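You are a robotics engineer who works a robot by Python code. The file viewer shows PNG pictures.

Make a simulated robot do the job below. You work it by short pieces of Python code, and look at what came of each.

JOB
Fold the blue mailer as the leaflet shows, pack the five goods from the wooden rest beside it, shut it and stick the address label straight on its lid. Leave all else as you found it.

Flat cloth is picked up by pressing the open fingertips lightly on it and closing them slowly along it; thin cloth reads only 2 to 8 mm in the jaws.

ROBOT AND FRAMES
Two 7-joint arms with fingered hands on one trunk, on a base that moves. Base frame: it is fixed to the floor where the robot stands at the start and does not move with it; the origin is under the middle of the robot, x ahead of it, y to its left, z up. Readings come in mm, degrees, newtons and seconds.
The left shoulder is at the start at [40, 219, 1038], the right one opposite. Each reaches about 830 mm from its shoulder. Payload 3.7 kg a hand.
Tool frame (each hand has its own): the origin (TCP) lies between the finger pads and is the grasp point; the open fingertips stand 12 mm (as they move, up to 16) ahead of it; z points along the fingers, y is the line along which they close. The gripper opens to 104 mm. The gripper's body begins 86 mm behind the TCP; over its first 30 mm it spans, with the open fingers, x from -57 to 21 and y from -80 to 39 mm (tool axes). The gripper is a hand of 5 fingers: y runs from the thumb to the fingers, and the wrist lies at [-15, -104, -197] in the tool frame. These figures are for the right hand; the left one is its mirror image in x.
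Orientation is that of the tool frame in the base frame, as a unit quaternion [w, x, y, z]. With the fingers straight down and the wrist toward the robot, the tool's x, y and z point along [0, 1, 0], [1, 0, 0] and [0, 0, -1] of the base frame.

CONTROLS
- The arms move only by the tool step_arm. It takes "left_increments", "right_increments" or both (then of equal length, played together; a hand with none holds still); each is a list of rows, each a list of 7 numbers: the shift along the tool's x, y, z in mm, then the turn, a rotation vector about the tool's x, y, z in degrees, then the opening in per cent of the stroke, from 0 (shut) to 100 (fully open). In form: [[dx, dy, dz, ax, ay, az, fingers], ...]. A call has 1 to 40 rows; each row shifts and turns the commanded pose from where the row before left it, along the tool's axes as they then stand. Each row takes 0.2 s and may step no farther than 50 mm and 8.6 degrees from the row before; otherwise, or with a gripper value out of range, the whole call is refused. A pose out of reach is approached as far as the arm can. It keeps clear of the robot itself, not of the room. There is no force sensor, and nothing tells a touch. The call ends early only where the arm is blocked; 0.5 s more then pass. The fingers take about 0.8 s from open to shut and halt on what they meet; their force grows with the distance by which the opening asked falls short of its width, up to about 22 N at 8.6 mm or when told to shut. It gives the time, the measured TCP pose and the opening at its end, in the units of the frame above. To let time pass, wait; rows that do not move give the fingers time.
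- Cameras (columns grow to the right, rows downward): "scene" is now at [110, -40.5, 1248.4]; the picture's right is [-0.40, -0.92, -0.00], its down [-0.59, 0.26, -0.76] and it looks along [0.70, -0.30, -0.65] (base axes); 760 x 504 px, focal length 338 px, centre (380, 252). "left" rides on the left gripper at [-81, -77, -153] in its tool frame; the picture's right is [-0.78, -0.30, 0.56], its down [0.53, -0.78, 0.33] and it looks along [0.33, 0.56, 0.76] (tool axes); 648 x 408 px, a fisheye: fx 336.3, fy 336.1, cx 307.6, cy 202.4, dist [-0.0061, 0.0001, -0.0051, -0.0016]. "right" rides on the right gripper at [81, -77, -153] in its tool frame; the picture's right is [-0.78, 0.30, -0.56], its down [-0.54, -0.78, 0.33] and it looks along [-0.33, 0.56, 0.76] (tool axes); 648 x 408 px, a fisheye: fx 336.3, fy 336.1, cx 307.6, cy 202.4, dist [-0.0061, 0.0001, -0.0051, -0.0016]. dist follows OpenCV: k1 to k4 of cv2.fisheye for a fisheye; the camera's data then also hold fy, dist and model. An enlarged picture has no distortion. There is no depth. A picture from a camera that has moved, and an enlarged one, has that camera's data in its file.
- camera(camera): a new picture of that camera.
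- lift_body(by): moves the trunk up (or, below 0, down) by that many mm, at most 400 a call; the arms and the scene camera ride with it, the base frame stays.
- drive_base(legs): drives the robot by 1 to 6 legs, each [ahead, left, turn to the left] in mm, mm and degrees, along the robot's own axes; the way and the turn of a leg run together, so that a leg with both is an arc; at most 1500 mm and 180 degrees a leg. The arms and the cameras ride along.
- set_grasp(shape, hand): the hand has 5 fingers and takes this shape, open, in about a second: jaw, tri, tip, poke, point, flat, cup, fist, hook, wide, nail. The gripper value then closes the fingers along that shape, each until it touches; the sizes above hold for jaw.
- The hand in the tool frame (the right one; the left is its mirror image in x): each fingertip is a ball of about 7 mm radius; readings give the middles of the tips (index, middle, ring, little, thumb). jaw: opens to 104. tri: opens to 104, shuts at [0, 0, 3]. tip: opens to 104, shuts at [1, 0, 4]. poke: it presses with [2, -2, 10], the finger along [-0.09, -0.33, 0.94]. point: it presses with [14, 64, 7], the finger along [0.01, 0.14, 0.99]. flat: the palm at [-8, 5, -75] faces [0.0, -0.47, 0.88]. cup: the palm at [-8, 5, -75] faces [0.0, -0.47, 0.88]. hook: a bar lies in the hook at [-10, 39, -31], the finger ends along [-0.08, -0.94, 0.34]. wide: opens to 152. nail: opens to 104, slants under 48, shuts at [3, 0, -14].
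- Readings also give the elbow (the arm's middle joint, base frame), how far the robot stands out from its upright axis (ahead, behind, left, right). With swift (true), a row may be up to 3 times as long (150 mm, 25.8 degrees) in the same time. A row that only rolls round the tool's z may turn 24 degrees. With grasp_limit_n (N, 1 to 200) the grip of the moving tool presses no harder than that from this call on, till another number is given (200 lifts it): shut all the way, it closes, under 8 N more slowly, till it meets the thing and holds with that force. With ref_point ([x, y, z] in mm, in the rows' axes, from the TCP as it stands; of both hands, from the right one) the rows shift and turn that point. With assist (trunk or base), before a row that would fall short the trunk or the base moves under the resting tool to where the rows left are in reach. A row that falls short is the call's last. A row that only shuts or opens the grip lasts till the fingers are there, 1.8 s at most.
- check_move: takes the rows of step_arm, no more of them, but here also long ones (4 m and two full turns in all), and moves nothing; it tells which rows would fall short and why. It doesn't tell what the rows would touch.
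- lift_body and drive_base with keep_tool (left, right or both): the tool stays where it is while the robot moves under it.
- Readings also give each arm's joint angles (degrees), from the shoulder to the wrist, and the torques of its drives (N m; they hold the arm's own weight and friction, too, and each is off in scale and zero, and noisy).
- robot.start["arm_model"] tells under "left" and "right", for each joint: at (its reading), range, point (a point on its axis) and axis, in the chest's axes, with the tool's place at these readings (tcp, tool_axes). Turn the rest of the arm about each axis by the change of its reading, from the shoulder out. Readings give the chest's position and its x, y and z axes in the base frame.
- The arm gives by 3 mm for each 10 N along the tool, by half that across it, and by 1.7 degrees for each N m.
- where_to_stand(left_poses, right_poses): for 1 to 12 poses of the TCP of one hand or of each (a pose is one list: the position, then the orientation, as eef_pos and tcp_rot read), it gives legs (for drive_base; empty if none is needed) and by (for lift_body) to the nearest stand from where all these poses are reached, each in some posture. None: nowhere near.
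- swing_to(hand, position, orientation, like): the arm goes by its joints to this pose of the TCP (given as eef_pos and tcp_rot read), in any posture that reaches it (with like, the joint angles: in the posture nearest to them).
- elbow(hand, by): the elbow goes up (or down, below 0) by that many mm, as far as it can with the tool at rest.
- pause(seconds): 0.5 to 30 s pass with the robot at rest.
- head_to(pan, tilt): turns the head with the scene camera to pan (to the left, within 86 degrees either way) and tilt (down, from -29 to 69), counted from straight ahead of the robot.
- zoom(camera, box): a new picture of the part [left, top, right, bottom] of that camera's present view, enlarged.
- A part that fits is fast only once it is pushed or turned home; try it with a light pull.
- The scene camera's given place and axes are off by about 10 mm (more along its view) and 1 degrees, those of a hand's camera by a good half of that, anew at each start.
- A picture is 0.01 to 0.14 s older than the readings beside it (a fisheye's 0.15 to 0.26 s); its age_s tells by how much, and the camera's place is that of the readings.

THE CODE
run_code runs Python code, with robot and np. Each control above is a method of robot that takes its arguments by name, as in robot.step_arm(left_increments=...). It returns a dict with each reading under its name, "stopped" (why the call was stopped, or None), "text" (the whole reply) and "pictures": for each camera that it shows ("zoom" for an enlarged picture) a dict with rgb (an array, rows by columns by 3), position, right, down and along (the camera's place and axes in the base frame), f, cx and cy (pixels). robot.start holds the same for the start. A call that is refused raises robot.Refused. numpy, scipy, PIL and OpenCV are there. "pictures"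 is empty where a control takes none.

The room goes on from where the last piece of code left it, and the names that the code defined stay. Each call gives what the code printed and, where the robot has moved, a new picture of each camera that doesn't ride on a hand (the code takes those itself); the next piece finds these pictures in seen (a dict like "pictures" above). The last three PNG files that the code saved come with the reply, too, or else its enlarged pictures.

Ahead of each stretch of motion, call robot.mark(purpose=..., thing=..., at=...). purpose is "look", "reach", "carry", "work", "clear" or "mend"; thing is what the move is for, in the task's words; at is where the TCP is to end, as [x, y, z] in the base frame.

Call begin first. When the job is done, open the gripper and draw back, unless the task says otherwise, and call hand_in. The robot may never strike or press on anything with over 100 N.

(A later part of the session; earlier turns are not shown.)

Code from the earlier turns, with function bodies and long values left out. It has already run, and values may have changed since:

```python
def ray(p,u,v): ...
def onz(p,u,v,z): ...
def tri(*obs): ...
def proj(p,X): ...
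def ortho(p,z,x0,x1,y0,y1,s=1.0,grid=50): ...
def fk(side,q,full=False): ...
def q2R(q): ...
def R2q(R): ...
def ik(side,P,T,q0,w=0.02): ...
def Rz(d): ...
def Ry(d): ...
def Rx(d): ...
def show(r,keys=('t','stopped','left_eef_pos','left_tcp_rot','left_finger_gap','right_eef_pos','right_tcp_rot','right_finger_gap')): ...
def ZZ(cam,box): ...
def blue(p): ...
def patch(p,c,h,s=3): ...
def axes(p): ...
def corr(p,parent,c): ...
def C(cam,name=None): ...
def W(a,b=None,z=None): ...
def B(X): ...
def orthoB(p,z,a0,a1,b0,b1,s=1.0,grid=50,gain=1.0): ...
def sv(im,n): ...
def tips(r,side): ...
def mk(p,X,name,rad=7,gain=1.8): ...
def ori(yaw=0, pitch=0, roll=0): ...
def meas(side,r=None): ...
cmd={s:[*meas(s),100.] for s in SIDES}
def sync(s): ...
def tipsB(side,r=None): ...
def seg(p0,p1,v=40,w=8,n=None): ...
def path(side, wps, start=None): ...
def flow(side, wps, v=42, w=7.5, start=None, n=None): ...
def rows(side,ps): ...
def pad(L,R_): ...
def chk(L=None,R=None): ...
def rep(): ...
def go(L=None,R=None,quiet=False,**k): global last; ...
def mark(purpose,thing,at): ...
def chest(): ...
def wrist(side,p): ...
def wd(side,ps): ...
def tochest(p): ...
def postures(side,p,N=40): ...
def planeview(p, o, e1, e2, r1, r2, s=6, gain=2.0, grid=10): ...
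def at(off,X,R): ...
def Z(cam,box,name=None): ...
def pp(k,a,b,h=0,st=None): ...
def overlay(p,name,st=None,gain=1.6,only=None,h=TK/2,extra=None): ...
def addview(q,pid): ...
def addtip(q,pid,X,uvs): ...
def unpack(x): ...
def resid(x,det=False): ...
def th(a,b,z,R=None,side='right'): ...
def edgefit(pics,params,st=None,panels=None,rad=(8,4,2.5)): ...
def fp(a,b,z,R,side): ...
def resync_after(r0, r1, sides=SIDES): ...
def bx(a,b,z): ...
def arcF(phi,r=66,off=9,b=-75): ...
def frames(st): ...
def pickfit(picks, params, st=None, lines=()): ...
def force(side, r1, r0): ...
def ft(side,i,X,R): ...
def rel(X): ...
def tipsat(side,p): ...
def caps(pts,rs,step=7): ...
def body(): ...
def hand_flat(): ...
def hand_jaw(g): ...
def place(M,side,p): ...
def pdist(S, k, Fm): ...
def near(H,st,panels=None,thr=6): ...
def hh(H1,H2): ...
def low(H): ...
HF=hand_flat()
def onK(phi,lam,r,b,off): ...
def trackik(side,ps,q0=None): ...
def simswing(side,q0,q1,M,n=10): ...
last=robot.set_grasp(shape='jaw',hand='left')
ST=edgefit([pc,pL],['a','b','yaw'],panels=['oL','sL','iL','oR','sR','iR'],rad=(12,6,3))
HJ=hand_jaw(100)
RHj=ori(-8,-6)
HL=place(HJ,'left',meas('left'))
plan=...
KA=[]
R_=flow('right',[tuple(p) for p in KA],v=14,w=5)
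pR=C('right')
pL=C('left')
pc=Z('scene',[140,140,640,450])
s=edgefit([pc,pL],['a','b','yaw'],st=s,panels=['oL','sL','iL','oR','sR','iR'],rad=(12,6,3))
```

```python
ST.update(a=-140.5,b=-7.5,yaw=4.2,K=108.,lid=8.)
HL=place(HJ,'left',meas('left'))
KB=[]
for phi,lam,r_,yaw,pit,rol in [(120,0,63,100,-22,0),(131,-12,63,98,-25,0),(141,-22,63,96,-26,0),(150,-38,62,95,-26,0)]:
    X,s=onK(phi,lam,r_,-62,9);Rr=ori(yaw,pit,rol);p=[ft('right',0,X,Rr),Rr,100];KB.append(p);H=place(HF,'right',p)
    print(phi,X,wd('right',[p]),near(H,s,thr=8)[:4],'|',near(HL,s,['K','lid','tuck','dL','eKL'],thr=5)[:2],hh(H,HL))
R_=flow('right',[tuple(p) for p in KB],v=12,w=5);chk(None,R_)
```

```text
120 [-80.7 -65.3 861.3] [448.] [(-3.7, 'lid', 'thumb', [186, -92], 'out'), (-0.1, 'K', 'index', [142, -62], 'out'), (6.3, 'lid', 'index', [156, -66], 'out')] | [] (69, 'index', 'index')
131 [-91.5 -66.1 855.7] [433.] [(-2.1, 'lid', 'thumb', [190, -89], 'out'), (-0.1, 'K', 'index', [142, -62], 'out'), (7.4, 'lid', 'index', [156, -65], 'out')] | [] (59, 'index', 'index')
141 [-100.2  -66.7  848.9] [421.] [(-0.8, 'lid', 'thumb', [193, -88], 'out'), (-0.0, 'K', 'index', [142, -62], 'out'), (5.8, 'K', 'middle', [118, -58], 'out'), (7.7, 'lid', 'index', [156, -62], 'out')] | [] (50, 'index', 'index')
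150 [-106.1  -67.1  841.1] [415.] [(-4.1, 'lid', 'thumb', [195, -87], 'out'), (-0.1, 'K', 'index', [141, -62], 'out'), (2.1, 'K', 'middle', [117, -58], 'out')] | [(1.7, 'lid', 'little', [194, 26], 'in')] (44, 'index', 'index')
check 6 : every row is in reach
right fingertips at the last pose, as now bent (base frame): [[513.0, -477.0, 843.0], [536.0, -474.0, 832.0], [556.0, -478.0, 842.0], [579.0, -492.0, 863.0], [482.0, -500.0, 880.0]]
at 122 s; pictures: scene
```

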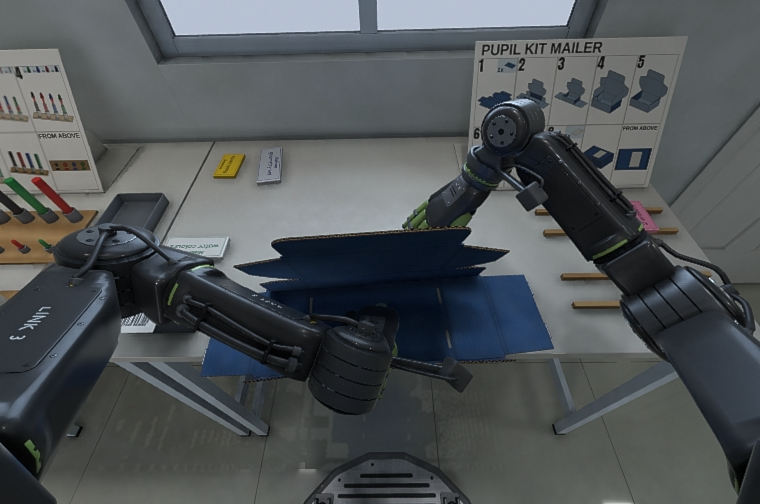

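```python
KB=[]
for phi,lam,r_,yaw,pit,rol in [(121,0,64,100,-22,2),(133,-12,65,98,-24,5),(143,-22,67,96,-24,8),(152,-38,68,95,-24,9)]:
    X,s=onK(phi,lam,r_,-62,9);Rr=ori(yaw,pit,rol);p=[ft('right',0,X,Rr),Rr,100];KB.append(p);H=place(HF,'right',p)
    print(phi,near(H,s,thr=8)[:4])
R_=flow('right',[tuple(p) for p in KB],v=10,w=5)
mark('work','back wall of the mailer',R_[-1][0])
go(None,R_);print(tipsB('left')[[0,1,4]],tipsB('right'),tipsat('right',cmd['right']))
pR=C('right');pL=C('left');pc=Z('scene',[140,140,640,450])
s=dict(ST);s.update(K=142.,lid=-20.)
s=edgefit([pc,pL,pR],['a','b','yaw'],st=s,panels=['oL','sL','iL','oR','sR','iR'],rad=(12,6,3))
overlay(pR,'a.png',s,extra=tipsB('right'));overlay(pL,'b.png',s,gain=3);overlay(pc,'c.png',s)
```

```text
121 [(-1.4, 'lid', 'thumb', [187, -92], 'out'), (-0.1, 'K', 'index', [143, -62], 'out'), (6.1, 'lid', 'index', [156, -66], 'out')]
133 [(-0.1, 'K', 'index', [144, -62], 'out'), (2.9, 'lid', 'thumb', [192, -90], 'out'), (6.0, 'lid', 'index', [156, -62], 'out'), (7.0, 'K', 'middle', [121, -57], 'out')]
143 [(-0.1, 'K', 'index', [146, -62], 'out'), (1.7, 'K', 'middle', [122, -57], 'out'), (4.5, 'lid', 'index', [156, -62], 'out'), (5.3, 'lid', 'thumb', [196, -89], 'out')]
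152 [(-2.6, 'K', 'middle', [123, -58], 'out'), (-0.1, 'K', 'index', [147, -62], 'out'), (0.7, 'lid', 'thumb', [201, -88], 'out'), (3.8, 'lid', 'index', [156, -62], 'out')]
t 123.5 | ["right joints allow a turn about the tool's z of: [200.0, -130.0]"]
left P [-211.1  -17.8  818.6] err [ 4.6 -3.   9.8] rot [-0.4 -2.6 -0.1] gap 92.0 q [  68.   18. -102.  132.   30. -100.  105.]
right P [ -82.4 -165.4  861.5] err [ 7.3 -2.1  4.1] rot [ 1.4 -0.2 -1.3] gap 95.7 q [  57.   31.  -54.   93.   78. -102.  -39.]
[[-153.   -32.6  812.1]
 [-152.7  -14.6  811.9]
 [-265.9  -10.4  819.7]] [[ -99.5  -67.6  848.4]
 [ -82.9  -63.2  834.9]
 [ -59.9  -64.5  841.8]
 [ -33.3  -77.8  857.8]
 [-118.9  -96.   887.6]] [[-112.7  -67.6  842.1]
 [ -92.6  -61.8  828.4]
 [ -69.6  -62.4  835.3]
 [ -42.9  -74.6  851.3]
 [-131.6  -95.7  883.5]]
{'a': -142.4, 'b': -6.9, 'yaw': 3.8} [73, 10, 52] res 0.7
at 124 s; pictures: scene, a.png, b.png, c.png
```

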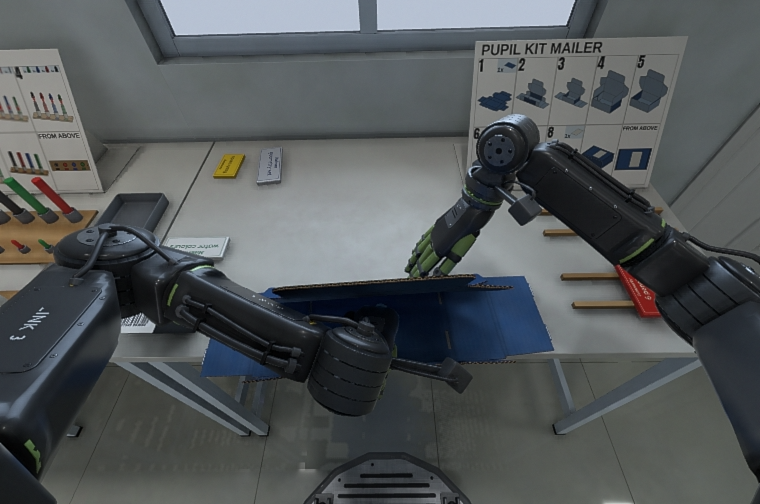

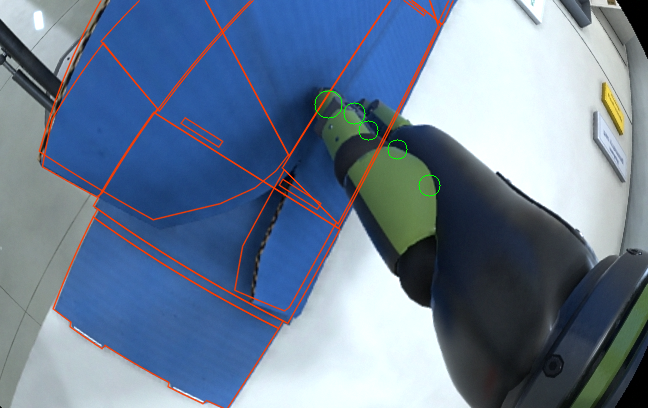

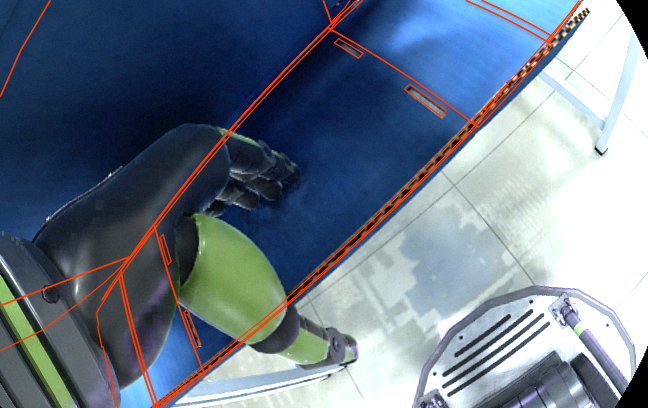

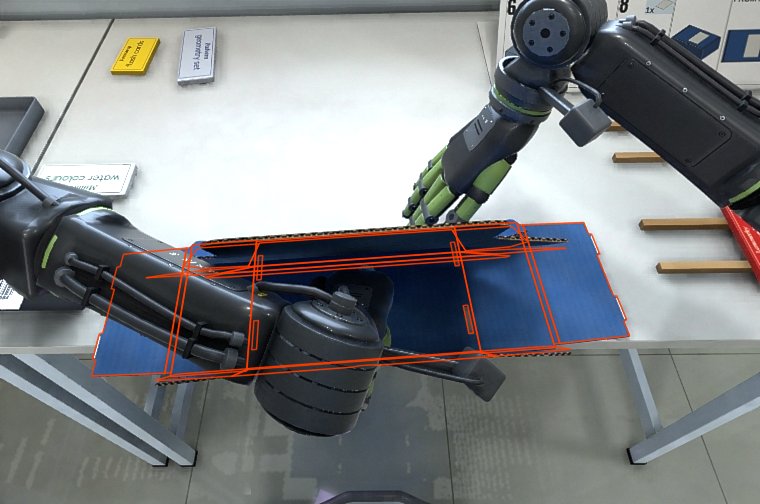

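```python
pz=Z('right',[220,120,360,330],'a.png')
s2=pickfit([(pR,'dR',(224.9,-180.1,-1.5),(163,229)),(pR,'K',(156,-120,0),(293,171))],['K','lid'],st=s,lines=[(pc,'tuck',(381.7,80,0),(381.7,-80,0),(350,229))])
overlay(pz,'b.png',s2)
Fm=frames(s2);print([(Fm['K'][0].T@(X-Fm['K'][1])).round(1) for X in tipsB('right')[:2]])
print(last['right_joint torques'],last['left_joint torques'])
```

```text
{'K': 138.4, 'lid': -21.0} [ 3.9  1.9 -1.7 -0.6  1.1]
[array([140. , -63.3,  -7.7]), array([118.4, -60. ,  -8.8])]
[7.13, -0.95, -0.56, 4.22, 2.04, -1.04, -0.48] [7.36, -0.52, 0.53, 0.64, 2.43, 0.84, 0.21]
at 126 s; pictures: a.png, b.png
```

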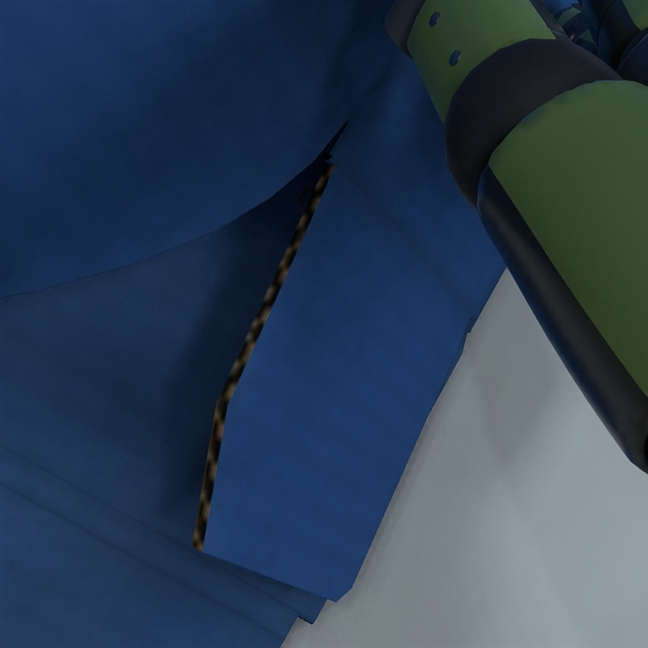

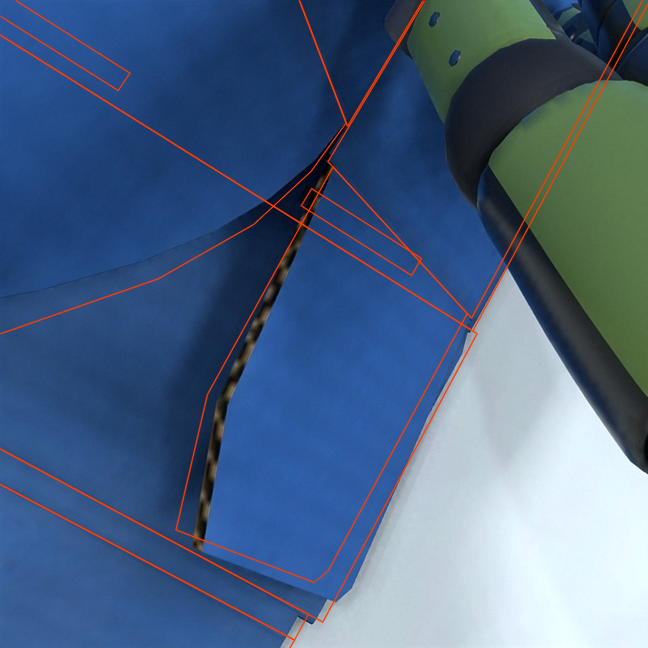

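```python
mark('work','back wall of the mailer',cmd['right'][0]+[-5,0,-10])
go(None,path('right',[(cmd['right'][0]+[-5,0,-10],None,None,None,3)]));print(tipsB('left')[[0,1]],tipsB('right')[:2])
pR=C('right');pc=Z('scene',[140,140,640,450])
s3=edgefit([pc,pR],['a','b','yaw'],st=s2,panels=['oL','sL','iL','oR','sR','iR'],rad=(8,5,3))
s3.update(K=145.,lid=-30.)
pz=Z('right',[220,120,360,330]);overlay(pz,'b.png',s3)
```

```text
t 126.8 | ["right joints allow a turn about the tool's z of: [200.0, -140.0]"]
left P [-213.7  -17.1  817.8] err [ 2.  -2.4  9. ] rot [-0.5 -2.7 -0.3] gap 91.3 q [  68.   18. -102.  132.   29.  -99.  105.]
right P [ -86.9 -165.1  855.8] err [ 7.8 -1.8  8.4] rot [ 3.1  0.1 -1.5] gap 0.0 q [  56.   32.  -54.   93.   79. -100.  -40.]
[[-155.6  -32.1  811.4]
 [-155.2  -14.2  809. ]] [[-107.3  -64.2  848.1]
 [ -87.2  -62.1  832.3]]
{'a': -144.1, 'b': -7.2, 'yaw': 3.1} [76, 43] res 0.52
at 128 s; pictures: scene, b.png
```

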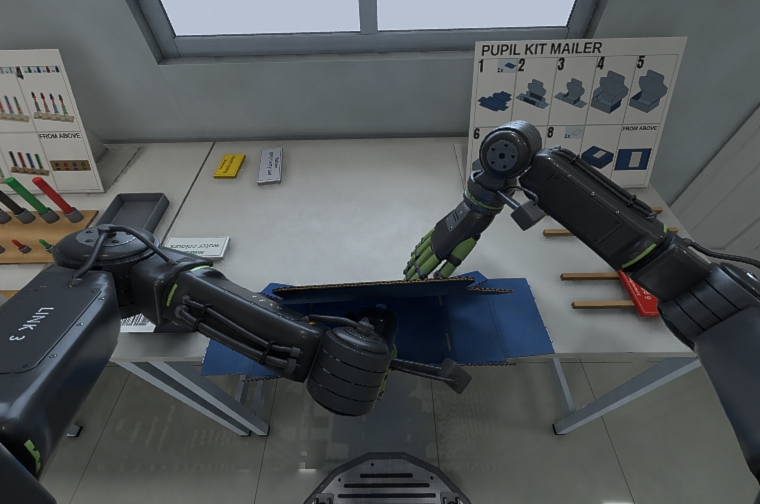

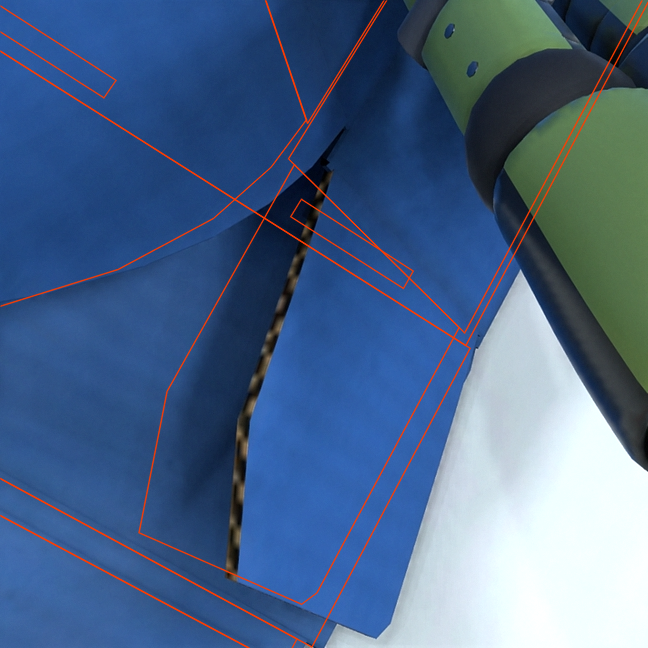

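```python
ST.update(a=-143.5,b=-7.2,yaw=3.3)
robot.pause(seconds=2)
KC=[]
for phi,lam,r_,yaw,pit,rol in [(135,-12,66,98,-24,6),(115,0,68,98,-20,6),(92,0,72,96,-10,6),(68,0,80,90,4,4),(55,0,88,86,10,0)]:
    X,s=onK(phi,lam,r_,-66-(135-phi)*0.3,9);Rr=ori(yaw,pit,rol);KC.append((ft('right',0,X,Rr),Rr,100))
    H=place(HF,'right',KC[-1]);print(phi,low(H),near(H,s,thr=0)[:2],wd('right',[KC[-1]]))
R_=flow('right',KC,v=22,w=6);chk(None,R_)
```

```text
135 (34, 'middle') [(-0.1, 'K', 'index', [145, -66], 'out')] [450.]
115 (47, 'middle') [(-3.8, 'lid', 'thumb', [191, -103], 'out'), (-0.1, 'K', 'index', [147, -72], 'out')] [468.]
92 (55, 'middle') [(-11.8, 'dR', 'thumb', [212, -146], 'in'), (-0.1, 'K', 'index', [151, -79], 'out')] [493.]
68 (56, 'middle') [(-12.3, 'dR', 'palm', [225, -178], 'out'), (-9.8, 'dR', 'index', [183, -123], 'out')] [510.]
55 (55, 'middle') [(-12.9, 'dR', 'palm', [224, -179], 'out'), (-10.1, 'dR', 'middle', [202, -151], 'out')] [513.]
check 9 : every row is in reach
right fingertips at the last pose, as now bent (base frame): [[614.0, -513.0, 871.0], [638.0, -507.0, 868.0], [656.0, -520.0, 871.0], [674.0, -548.0, 880.0], [579.0, -549.0, 887.0]]
at 132 s; pictures: scene
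```

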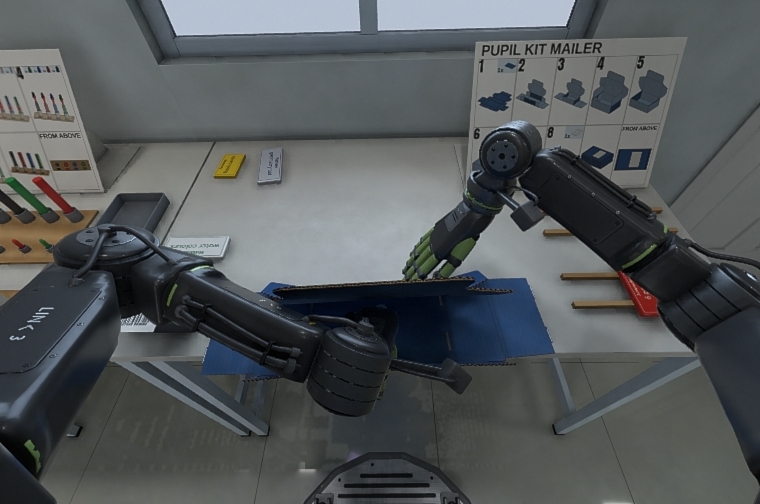

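```python
R_=flow('right',KC[:4]+[(ft('right',0,bx(150,-165,872),ori(85,2)),ori(85,2)),([-5,-305,880],ori(65,0))],v=26,w=7)
chk(None,R_)
mark('clear','back wall of the mailer',R_[-1][0])
go(None,R_);print(tipsB('left')[[0,1]])
pR=C('right');pL=C('left');pc=Z('scene',[140,110,640,450])
s=dict(ST);s.update(K=70.,lid=-3.)
s=edgefit([pc,pL,pR],['a','b','yaw'],st=s,panels=['oL','sL','iL','oR','sR','iR'],rad=(8,5,3))
overlay(pR,'a.png',s);overlay(pL,'b.png',s);overlay(pc,'c.png',s)
```

```text
check 12 : every row is in reach
right fingertips at the last pose, as now bent (base frame): [[622.0, -638.0, 906.0], [647.0, -643.0, 900.0], [660.0, -661.0, 905.0], [668.0, -692.0, 918.0], [577.0, -656.0, 928.0]]
t 137.0 | ["right joints allow a turn about the tool's z of: [200.0, -130.0]"]
left P [-214.4  -17.1  817.5] err [ 1.3 -2.4  8.7] rot [-0.4 -2.5 -0.4] gap 90.6 q [  68.   18. -103.  132.   29.  -99.  104.]
right P [  -0.  -307.3  878.6] err [ 5.  -2.3 -1.4] rot [-0.1  0.   0.3] gap 96.1 q [ 46.  50. -34.  84.  88. -79. -48.]
[[-156.4  -32.2  810.9]
 [-154.8  -14.8  810. ]]
{'a': -144.1, 'b': -6.9, 'yaw': 3.0} [109, 45, 44] res 0.5
at 137 s; pictures: scene, a.png, b.png, c.png
```

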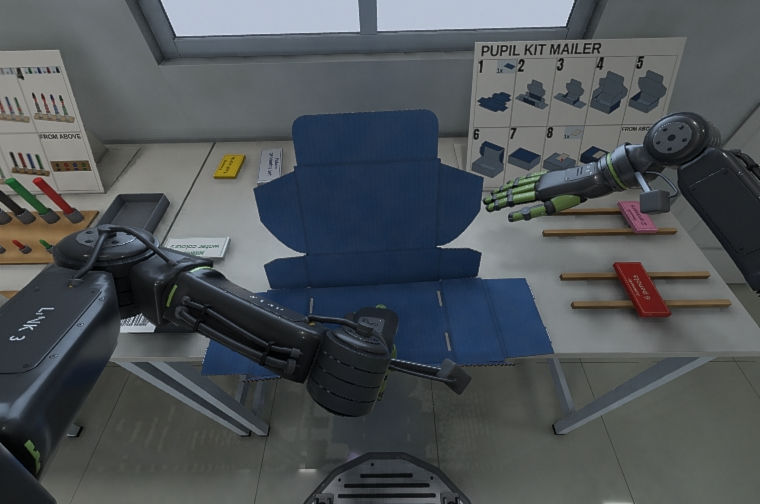

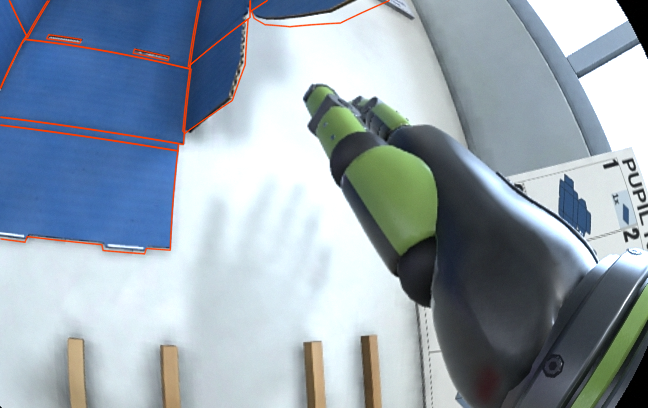

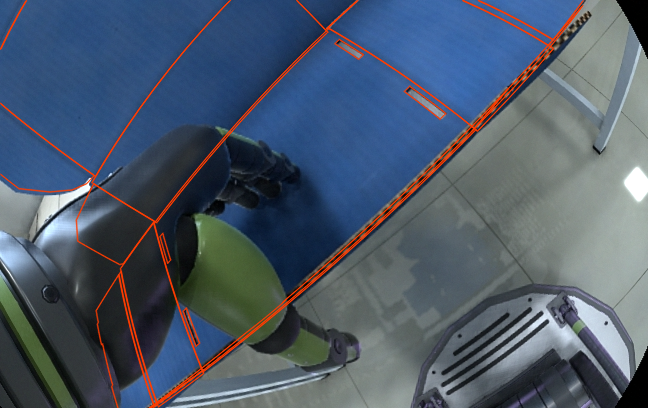

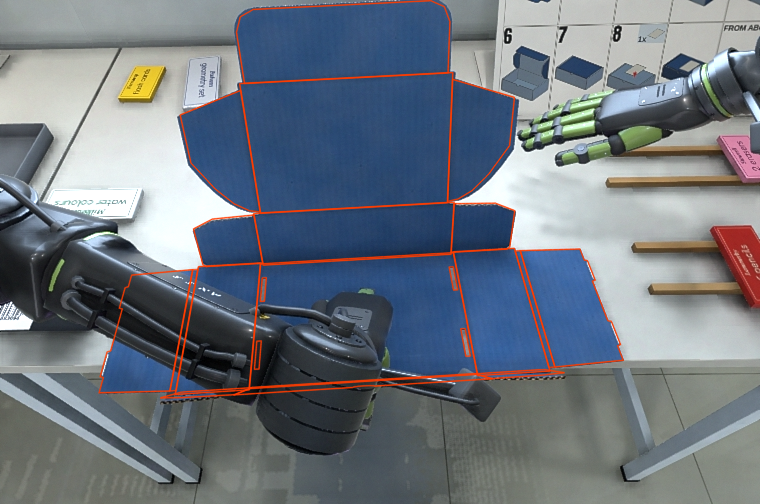

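```python
ST.update(a=-144.1,b=-6.9,yaw=3.0,K=70.,lid=-3.,F=68.,eFL=-5.,eFR=-5.,eKL=-3.,eKR=-3.)
HS=hand_jaw(4)
def earpose(side,wall,psi,Rr,r=54,h=44,defl=9,M=HS,g=4):
    sg=1 if side=='left' else -1;e='e'+wall+('L' if sg>0 else 'R')
    s=dict(ST);s[e]=psi;s[wall]=ST[wall]+defl*np.cos(np.radians(psi))*np.clip(psi/55,0,1)
    Fm=frames(s);n=-Fm[e][0][:,2];X=pp(e,(79.2+h)*(1 if wall=='K' else -1),sg*(119.9+r),0,s)
    P=X-Rr@np.array([-3*sg,0,3.])+n*45
    for it in range(8):
        H=place(M,side,[P,Rr]);d=min(pdist(S,e,Fm)[0].min() for S in H.values());P=P-n*d
    return [P,Rr,g],s,e
def report(side,p,s,M,other=None,thr=8):
    H=place(M,side,p);print('  ',p[0].round(0),wd(side,[p]),low(H),near(H,s,thr=thr)[:4],hh(H,other) if other else '')
RH=ori(-78+ST['yaw'],-5);holdL=[fp(*bx(2,50,804),RH,'left'),RH,100]
HL=place(HJ,'left',[holdL[0]+[0,0,6],RH]);print(near(HL,ST,thr=14),wd('left',[holdL]))
KR=[]
for psi,yaw,pit,rol in [(-25,10,0,48),(0,10,0,48),(25,10,0,48),(50,10,0,46),(75,10,2,42),(100,10,5,36),(125,10,8,30),(140,10,10,26),(153,10,10,24)]:
    p,s,e=earpose('right','K',psi,ori(yaw,pit,rol));KR.append(p);print(psi,end='');report('right',p,s,HS,HL)
FR=[]
for psi,yaw,pit,rol in [(-25,40,0,0),(0,40,0,0),(25,40,0,0),(50,40,0,0),(75,40,0,0),(100,35,0,0),(125,30,0,0),(140,25,-3,0),(153,25,-5,0)]:
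    p,s,e=earpose('right','F',psi,ori(yaw,pit,rol),h=48);FR.append(p);print(psi,end='');report('right',p,s,HS,HL)
```

```text
[(-1.9, 'base', 'middle', [10, 51], 'in'), (-1.6, 'base', 'index', [-7, 48], 'in'), (1.8, 'base', 'ring', [27, 53], 'in'), (9.2, 'oL', 'thumb', [-25, 164], 'in')] [334.]
-25   [  33. -144.  816.] [489.] (-16, 'little') [(-0.0, 'eKR', 'thumb', [140, -195], 'out')] (221, 'thumb', 'little')
0   [  -6. -178.  831.] [454.] (-1, 'little') [(0.0, 'eKR', 'thumb', [134, -195], 'out')] (232, 'thumb', 'little')
25   [ -47. -184.  846.] [415.] (14, 'little') [(0.0, 'eKR', 'thumb', [129, -195], 'out')] (223, 'index', 'little')
50   [ -77. -172.  853.] [378.] (23, 'little') [(-0.0, 'eKR', 'thumb', [119, -183], 'out'), (6.1, 'eKR', 'index', [127, -165], 'out')] (203, 'index', 'ring')
75   [ -91. -152.  859.] [345.] (32, 'little') [(-0.0, 'eKR', 'index', [128, -165], 'out'), (1.9, 'eKR', 'thumb', [118, -183], 'out')] (182, 'index', 'ring')
100   [ -94. -133.  864.] [319.] (41, 'ring') [(-0.0, 'eKR', 'index', [128, -167], 'out')] (163, 'index', 'ring')
125   [ -89. -110.  866.] [306.] (45, 'ring') [(0.0, 'eKR', 'index', [129, -170], 'out')] (143, 'index', 'ring')
140   [-83. -97. 864.] [305.] (46, 'ring') [(-0.0, 'eKR', 'index', [129, -172], 'out'), (5.7, 'eKR', 'middle', [123, -157], 'out')] (131, 'index', 'little')
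153   [-75. -87. 861.] [313.] (44, 'ring') [(-0.0, 'eKR', 'index', [150, -168], 'out'), (2.6, 'eKR', 'middle', [124, -158], 'out'), (6.1, 'eKR', 'ring', [143, -135], 'out')] (123, 'index', 'little')
-25   [-319. -154.  815.] [162.] (3, 'index') [(-0.0, 'eFR', 'little', [-152, -164], 'out')] (206, 'index', 'index')
0   [-293. -191.  824.] [173.] (12, 'middle') [(-0.0, 'eFR', 'little', [-141, -192], 'out'), (0.1, 'eFR', 'ring', [-148, -178], 'out')] (222, 'index', 'index')
25   [-248. -205.  844.] [196.] (32, 'index') [(-0.0, 'eFR', 'index', [-152, -167], 'out'), (0.1, 'eFR', 'ring', [-140, -195], 'out'), (0.5, 'eFR', 'middle', [-146, -181], 'out')] (218, 'index', 'index')
50   [-213. -201.  855.] [219.] (43, 'index') [(0.0, 'eFR', 'index', [-147, -180], 'out'), (7.0, 'eFR', 'middle', [-140, -195], 'out')] (207, 'index', 'index')
75   [-188. -179.  865.] [234.] (53, 'index') [(0.0, 'eFR', 'index', [-141, -192], 'out')] (185, 'index', 'index')
100   [-182. -142.  872.] [231.] (60, 'index') [(0.0, 'eFR', 'index', [-135, -195], 'out')] (153, 'index', 'index')
125   [-193. -110.  871.] [223.] (59, 'index') [(-0.0, 'eFR', 'index', [-123, -183], 'out'), (3.9, 'eFR', 'thumb', [-131, -164], 'out')] (124, 'index', 'index')
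140   [-203.  -98.  868.] [225.] (55, 'middle') [(0.0, 'eFR', 'thumb', [-132, -165], 'out'), (2.1, 'eFR', 'index', [-123, -183], 'out')] (114, 'index', 'index')
153   [-211.  -91.  865.] [228.] (52, 'index') [(-0.0, 'eFR', 'thumb', [-132, -165], 'out'), (5.6, 'eFR', 'index', [-122, -182], 'out')] (106, 'index', 'index')
at 137 s; pictures: none, as the robot has not moved
```

```python
mark('reach','ears of the mailer',[10,-185,842])
last=robot.set_grasp(shape='jaw',hand='right');cmd['right'][2]=100.
r0=last;last=robot.drive_base(legs=[[-100,0,0]],keep_tool='both');print(last['stopped'],chest()[0]);rep()
pR=C('right');pL=C('left');pc=Z('scene',[170,90,600,400])
ST=edgefit([pc,pL,pR],['a','b','yaw'],panels=['oL','sL','iL','oR','sR','iR'],rad=(8,5,3))
overlay(pc,'c.png');overlay(pL,'b.png')
```

```text
None [-615.3  -18.8 1148.1]
left P [-213.1  -16.3  818. ] err [ 2.6 -1.6  9.2] rot [-0.3 -2.5 -0.4] gap 91.8 q [ 73.  22. -98. 116.  36. -84.  91.]
right P [  -0.5 -307.   878.6] err [ 4.5 -2.  -1.4] rot [-0.  -0.1  0.4] gap 103.7 q [ 64.  33. -38.  48.  82. -82. -64.]
{'a': -143.8, 'b': -6.8, 'yaw': 3.1} [83, 48, 52] res 0.76
at 141 s; pictures: scene, c.png, b.png
```

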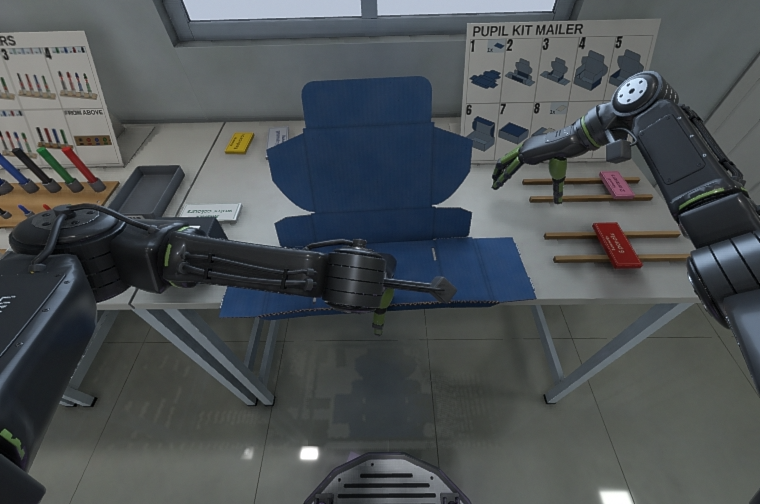

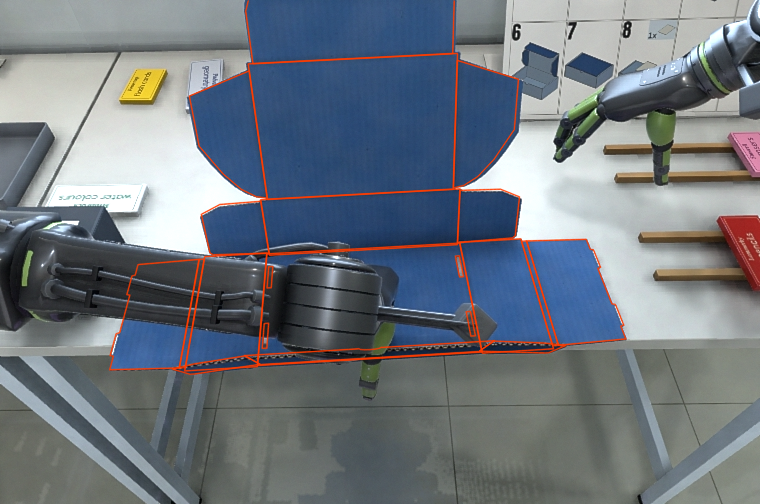

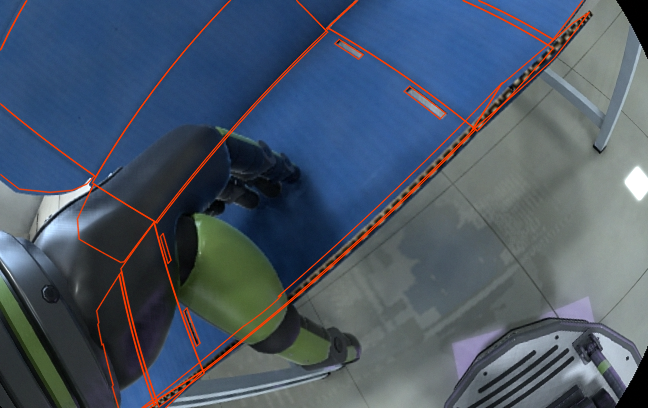

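```python
sync('right');cmd['right'][0]=cmd['right'][0]-[0,0,0.5]
RH=ori(-78+ST['yaw'],-5);holdL=[fp(*bx(2,50,804),RH,'left'),RH,100]
L=flow('left',[(cmd['left'][0]+[-2,0,40],),(cmd['left'][0]+[5,12,92],ori(-14,-5)),(holdL[0]+[-15,-15,85],ori(-60,-5)),(holdL[0]+[0,0,28],RH)],v=34)
L+=path('left',[(holdL[0],None,None,9)],start=L[-1])
for p in L:report('left',p,ST,HJ,thr=8)
KR=[]
for psi,yaw,pit,rol,h in [(-18,28,0,40,54),(0,26,0,42,52),(25,20,0,44,48),(50,14,0,44,45),(75,10,2,42,44),(100,10,5,36,44),(125,10,8,30,44),(140,10,10,26,44),(153,10,10,24,44)]:
    p,s,e=earpose('right','K',psi,ori(yaw,pit,rol),h=h);KR.append(p);print(psi,end='');report('right',p,s,HS,HL)
Rap=flow('right',[(KR[0][0]+[5,-85,25],ori(40,0,28),15),tuple(KR[0])],v=30,n=len(L))
for p in Rap[::2]:report('right',p,ST,hand_jaw(p[2]))
Rsw=flow('right',[tuple(p) for p in KR[1:]],v=18,w=6,start=Rap[-1])
chk(L,Rap+Rsw)
```

```text
[-218.  -15.  842.] [353.] (24, 'middle') [] 
   [-215.  -10.  882.] [341.] (64, 'index') [] 
   [-210.   -1.  901.] [335.] (84, 'index') [] 
   [-205.   11.  901.] [334.] (84, 'index') [] 
   [-200.   26.  900.] [335.] (83, 'middle') [] 
   [-195.   42.  900.] [340.] (83, 'index') [] 
   [-189.   58.  899.] [348.] (82, 'middle') [] 
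   [-183.   72.  898.] [360.] (81, 'middle') [] 
   [-177.   84.  897.] [374.] (80, 'index') [] 
   [-170.   92.  877.] [394.] (60, 'index') [] 
   [-162.   99.  840.] [420.] (23, 'index') [] 
   [-162.   99.  833.] [422.] (16, 'index') [] 
   [-162.   99.  826.] [424.] (9, 'index') [(6.1, 'base', 'middle', [10, 51], 'in'), (6.4, 'base', 'index', [-7, 48], 'in')] 
   [-162.   99.  819.] [426.] (2, 'index') [(-0.9, 'base', 'middle', [10, 51], 'in'), (-0.6, 'base', 'index', [-7, 48], 'in'), (2.8, 'base', 'ring', [27, 53], 'in')] 
   [-162.   99.  812.] [428.] (-5, 'index') [(-7.9, 'base', 'middle', [10, 51], 'in'), (-7.6, 'base', 'index', [-7, 48], 'in'), (-4.2, 'base', 'ring', [27, 53], 'in'), (3.2, 'oL', 'thumb', [-25, 164], 'in')] 
-18   [  12. -163.  836.] [594.] (10, 'little') [(0.0, 'eKR', 'thumb', [141, -191], 'out')] (224, 'index', 'little')
0   [ -10. -178.  842.] [573.] (14, 'little') [(0.0, 'eKR', 'thumb', [140, -195], 'out')] (227, 'index', 'little')
25   [ -48. -182.  851.] [522.] (22, 'little') [(-0.0, 'eKR', 'thumb', [131, -194], 'out')] (219, 'index', 'little')
50   [ -76. -171.  854.] [475.] (26, 'little') [(0.0, 'eKR', 'thumb', [120, -183], 'out'), (4.7, 'eKR', 'index', [128, -165], 'out')] (202, 'index', 'ring')
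75   [ -90. -152.  859.] [436.] (32, 'little') [(0.0, 'eKR', 'index', [128, -165], 'out'), (1.9, 'eKR', 'thumb', [118, -183], 'out')] (182, 'index', 'ring')
100   [ -93. -132.  864.] [411.] (41, 'ring') [(0.0, 'eKR', 'index', [128, -167], 'out')] (163, 'index', 'ring')
125   [ -89. -110.  866.] [399.] (45, 'ring') [(0.0, 'eKR', 'index', [129, -170], 'out')] (143, 'index', 'little')
140   [-82. -97. 864.] [398.] (46, 'ring') [(0.0, 'eKR', 'index', [129, -172], 'out'), (5.7, 'eKR', 'middle', [123, -157], 'out')] (131, 'index', 'little')
153   [-75. -87. 861.] [405.] (44, 'ring') [(-0.0, 'eKR', 'index', [150, -168], 'out'), (2.6, 'eKR', 'middle', [124, -158], 'out'), (6.2, 'eKR', 'ring', [143, -135], 'out')] (123, 'index', 'little')
   [   3. -306.  878.] [584.] (66, 'middle') [] 
   [   9. -298.  876.] [597.] (63, 'middle') [] 
   [  13. -286.  872.] [606.] (58, 'middle') [] 
   [  16. -270.  867.] [611.] (50, 'ring') [] 
   [  17. -252.  862.] [614.] (42, 'ring') [] 
   [  16. -230.  856.] [610.] (33, 'ring') [] 
   [  15. -199.  847.] [603.] (23, 'ring') [] 
   [  12. -163.  836.] [594.] (10, 'little') [] 
check 26 : every row is in reach
left fingertips at the last pose, as now bent (base frame): [[481.0, -365.0, 815.0], [498.0, -362.0, 815.0], [515.0, -361.0, 820.0], [529.0, -357.0, 840.0], [473.0, -251.0, 825.0]]
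right fingertips at the last pose, as now bent (base frame): [[596.0, -493.0, 873.0], [596.0, -508.0, 865.0], [597.0, -524.0, 862.0], [589.0, -546.0, 871.0], [478.0, -494.0, 852.0]]
at 143 s; pictures: scene
```

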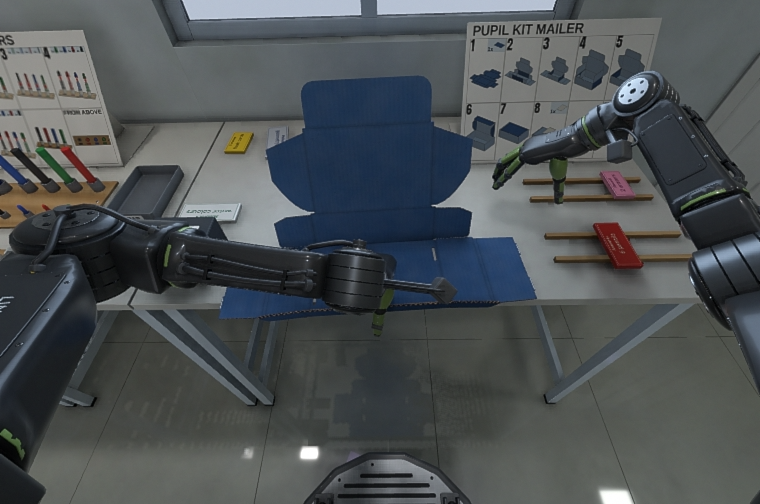

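```python
L=flow('left',[(cmd['left'][0]+[-2,0,42],),(cmd['left'][0]+[5,12,99],ori(-14,-5)),(holdL[0]+[-15,-15,92],ori(-60,-5)),(holdL[0]+[0,0,28],RH)],v=36)
L+=path('left',[(holdL[0],None,None,9)],start=L[-1])
Rap=flow('right',[(KR[0][0]+[-10,-85,25],ori(34,0,28),15),tuple(KR[0])],v=30,n=len(L))
for p in Rap[::2]:report('right',p,ST,hand_jaw(p[2]))
mark('reach','back right ear of the mailer',Rap[-1][0])
go(L,Rap);print(tipsB('left')[[0,1]],last['right_fingertips'])
pR=C('right');pL=C('left');pc=Z('scene',[170,90,600,400])
ST=edgefit([pc,pL,pR],['a','b','yaw'],panels=['oL','sL','iL','oR','sR','iR'],rad=(8,5,3))
overlay(pR,'a.png',extra=tipsB('right'));overlay(pc,'c.png');overlay(pL,'b.png')
```

```text
[  -0. -306.  878.] [580.] (66, 'middle') [] 
   [  -0. -300.  876.] [584.] (63, 'thumb') [] 
   [   0. -288.  873.] [587.] (59, 'middle') [] 
   [   1. -273.  868.] [587.] (51, 'ring') [] 
   [   2. -255.  863.] [586.] (43, 'ring') [] 
   [   3. -234.  857.] [586.] (35, 'ring') [] 
   [   7. -201.  847.] [590.] (23, 'ring') [] 
   [  12. -163.  836.] [594.] (10, 'little') [] 
t 146.8 | ["left joints allow a turn about the tool's z of: [160.0, -170.0]", "right joints allow a turn about the tool's z of: [90.0, -10.0]"]
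left P [-160.6   97.6  822.9] err [ 1.7 -0.9 10.6] rot [-0.1 -2.6 -0.3] gap 101.8 q [ 76.  46. -94. 102.  88. -47. -23.]
right P [  10.8 -161.6  835. ] err [-1.   1.1 -1.1] rot [-0.3 -0.1  0. ] gap 5.6 q [ 58.  20. -31.  38.  86. -71. -21.]
[[-151.3   38.5  815.2]
 [-134.7   43.9  815.1]] [[4.3, 7.5, 3.0], [-10.3, 10.6, 3.0], [-26.8, 10.7, -0.1], [-42.8, 11.8, -11.8], [0.3, -5.6, 2.3]]
{'a': -143.7, 'b': -7.7, 'yaw': 3.3} [125, 27, 15] res 0.4
at 147 s; pictures: scene, a.png, c.png, b.png
```

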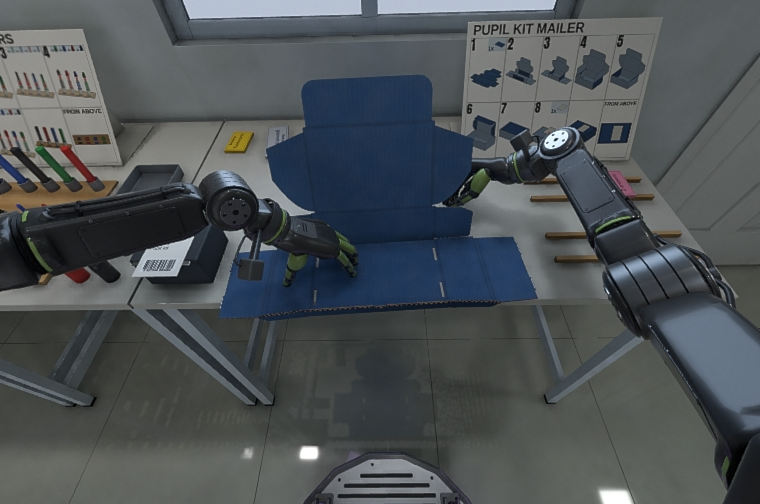

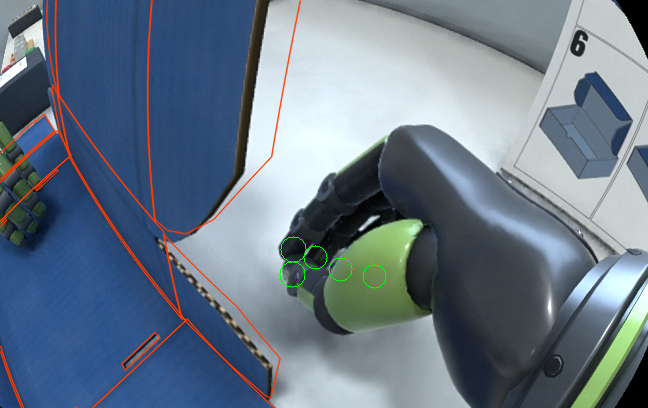

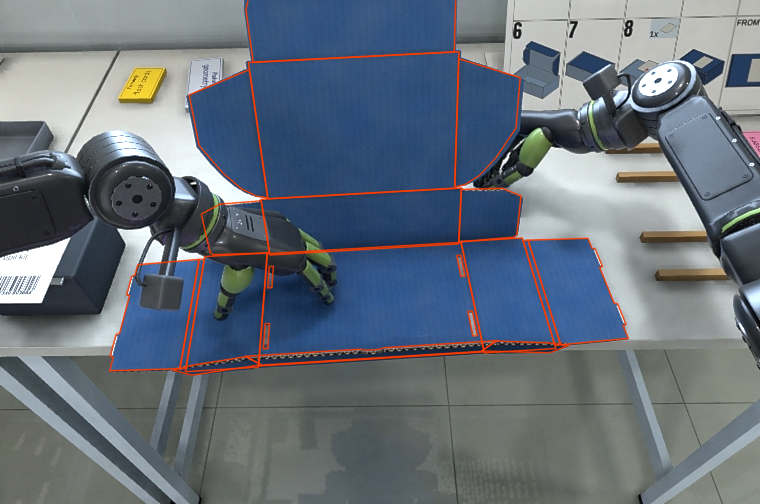

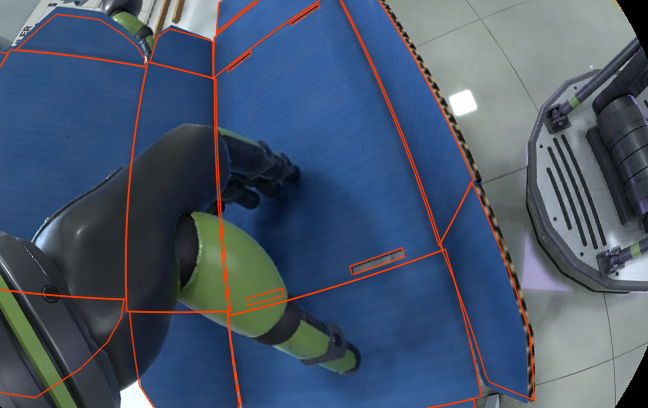

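```python
sync('left');cmd['left'][0]=cmd['left'][0]-[0,0,1.0]
ST['F']=67.
L=path('left',[(holdL[0],holdL[1],None,None,3)])
Rsw=flow('right',[tuple(p) for p in KR[1:]],v=18,w=6)
mark('work','back right ear of the mailer',Rsw[-1][0])
go(L,None,quiet=True);print(tipsB('left')[[0,1]])
go(None,Rsw[:6]);
pR=C('right');pL=C('left');pc=Z('scene',[170,90,600,400])
sv(pR['rgb'],'a.png');overlay(pc,'c.png');overlay(pL,'b.png')
```

```text
[[-151.9   37.8  811.2]
 [-135.4   43.3  811.6]]
t 150.3 | ["right joints allow a turn about the tool's z of: [150.0, -90.0]"]
left P [-160.9   97.   818.3] err [ 1.4 -1.6  6. ] rot [-1.1 -0.4  0.1] gap 101.2 q [ 75.  46. -93. 100.  91. -48. -26.]
right P [ -84.5 -163.7  857. ] err [-2.6  2.4  1.1] rot [-0.3 -0.1  0.2] gap 3.9 q [ 31.  39. -28.  91.  78. -56.  19.]
at 150 s; pictures: scene, a.png, c.png, b.png
```

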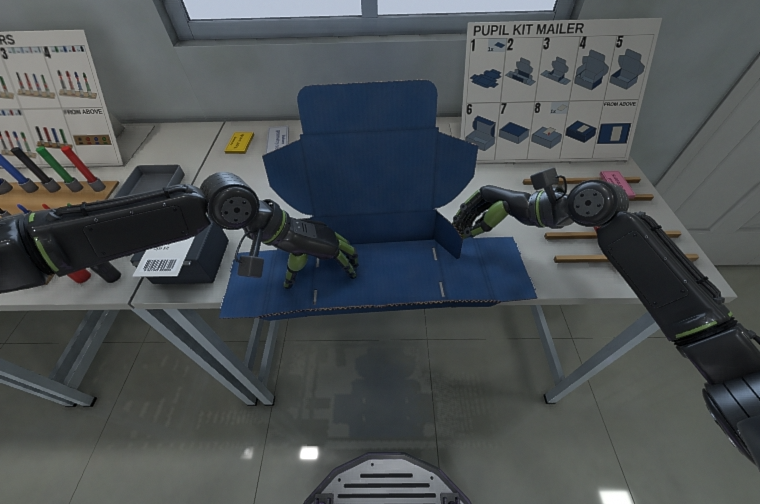

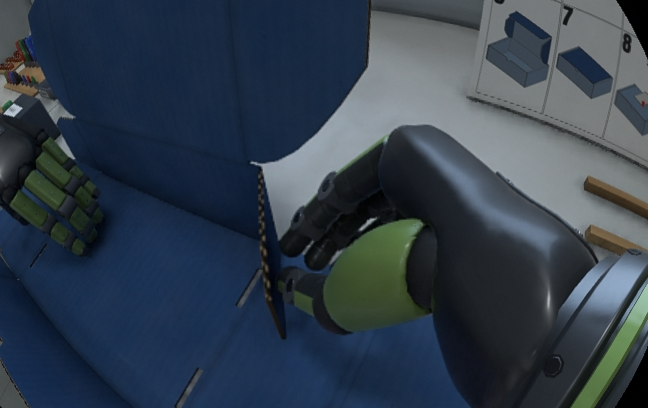

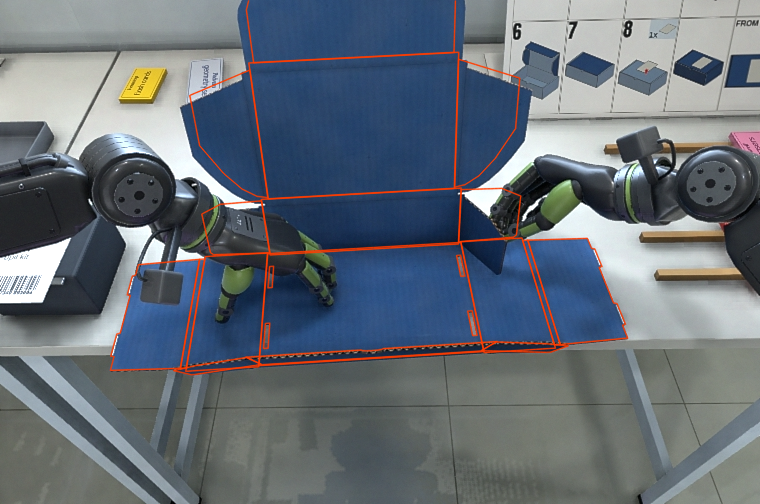

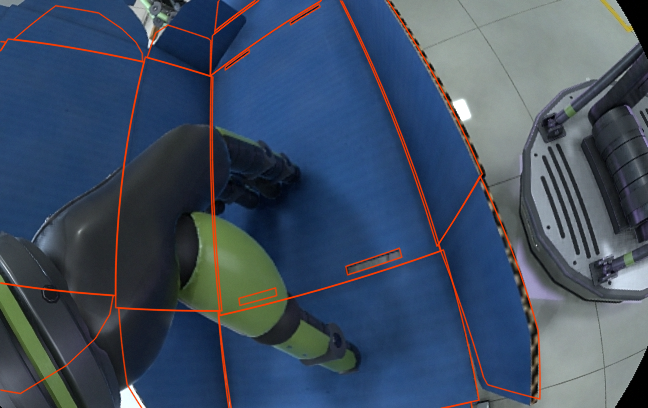

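```python
go(None,Rsw[6:]);print(tipsB('right')[[0,4]])
pR=C('right');pL=C('left');pc=Z('scene',[330,150,530,290])
s=dict(ST);s.update(K=63.,eKR=145.)
overlay(pR,'a.png',s,only=['K','eKR','lid','dR']);overlay(pc,'c.png',s,only=['K','eKR','lid','dR']);overlay(pL,'b.png',s,only=['K','eKR','lid','dR'])
```

```text
t 152.4 | ["right joints allow a turn about the tool's z of: [140.0, -190.0]"]
left P [-160.7   97.3  818.7] err [ 1.6 -1.2  6.4] rot [-1.3 -0.5  0.1] gap 101.7 q [ 75.  46. -93. 100.  91. -48. -26.]
right P [-77.3 -86.6 862. ] err [-2.6  0.1  0.8] rot [-0.1  0.1  0. ] gap 3.0 q [ 34.  30. -39. 106.  33. -62.  47.]
[[-70.9 -78.6 861.9]
 [-86.6 -86.7 858. ]]
at 152 s; pictures: scene, a.png, c.png, b.png
```

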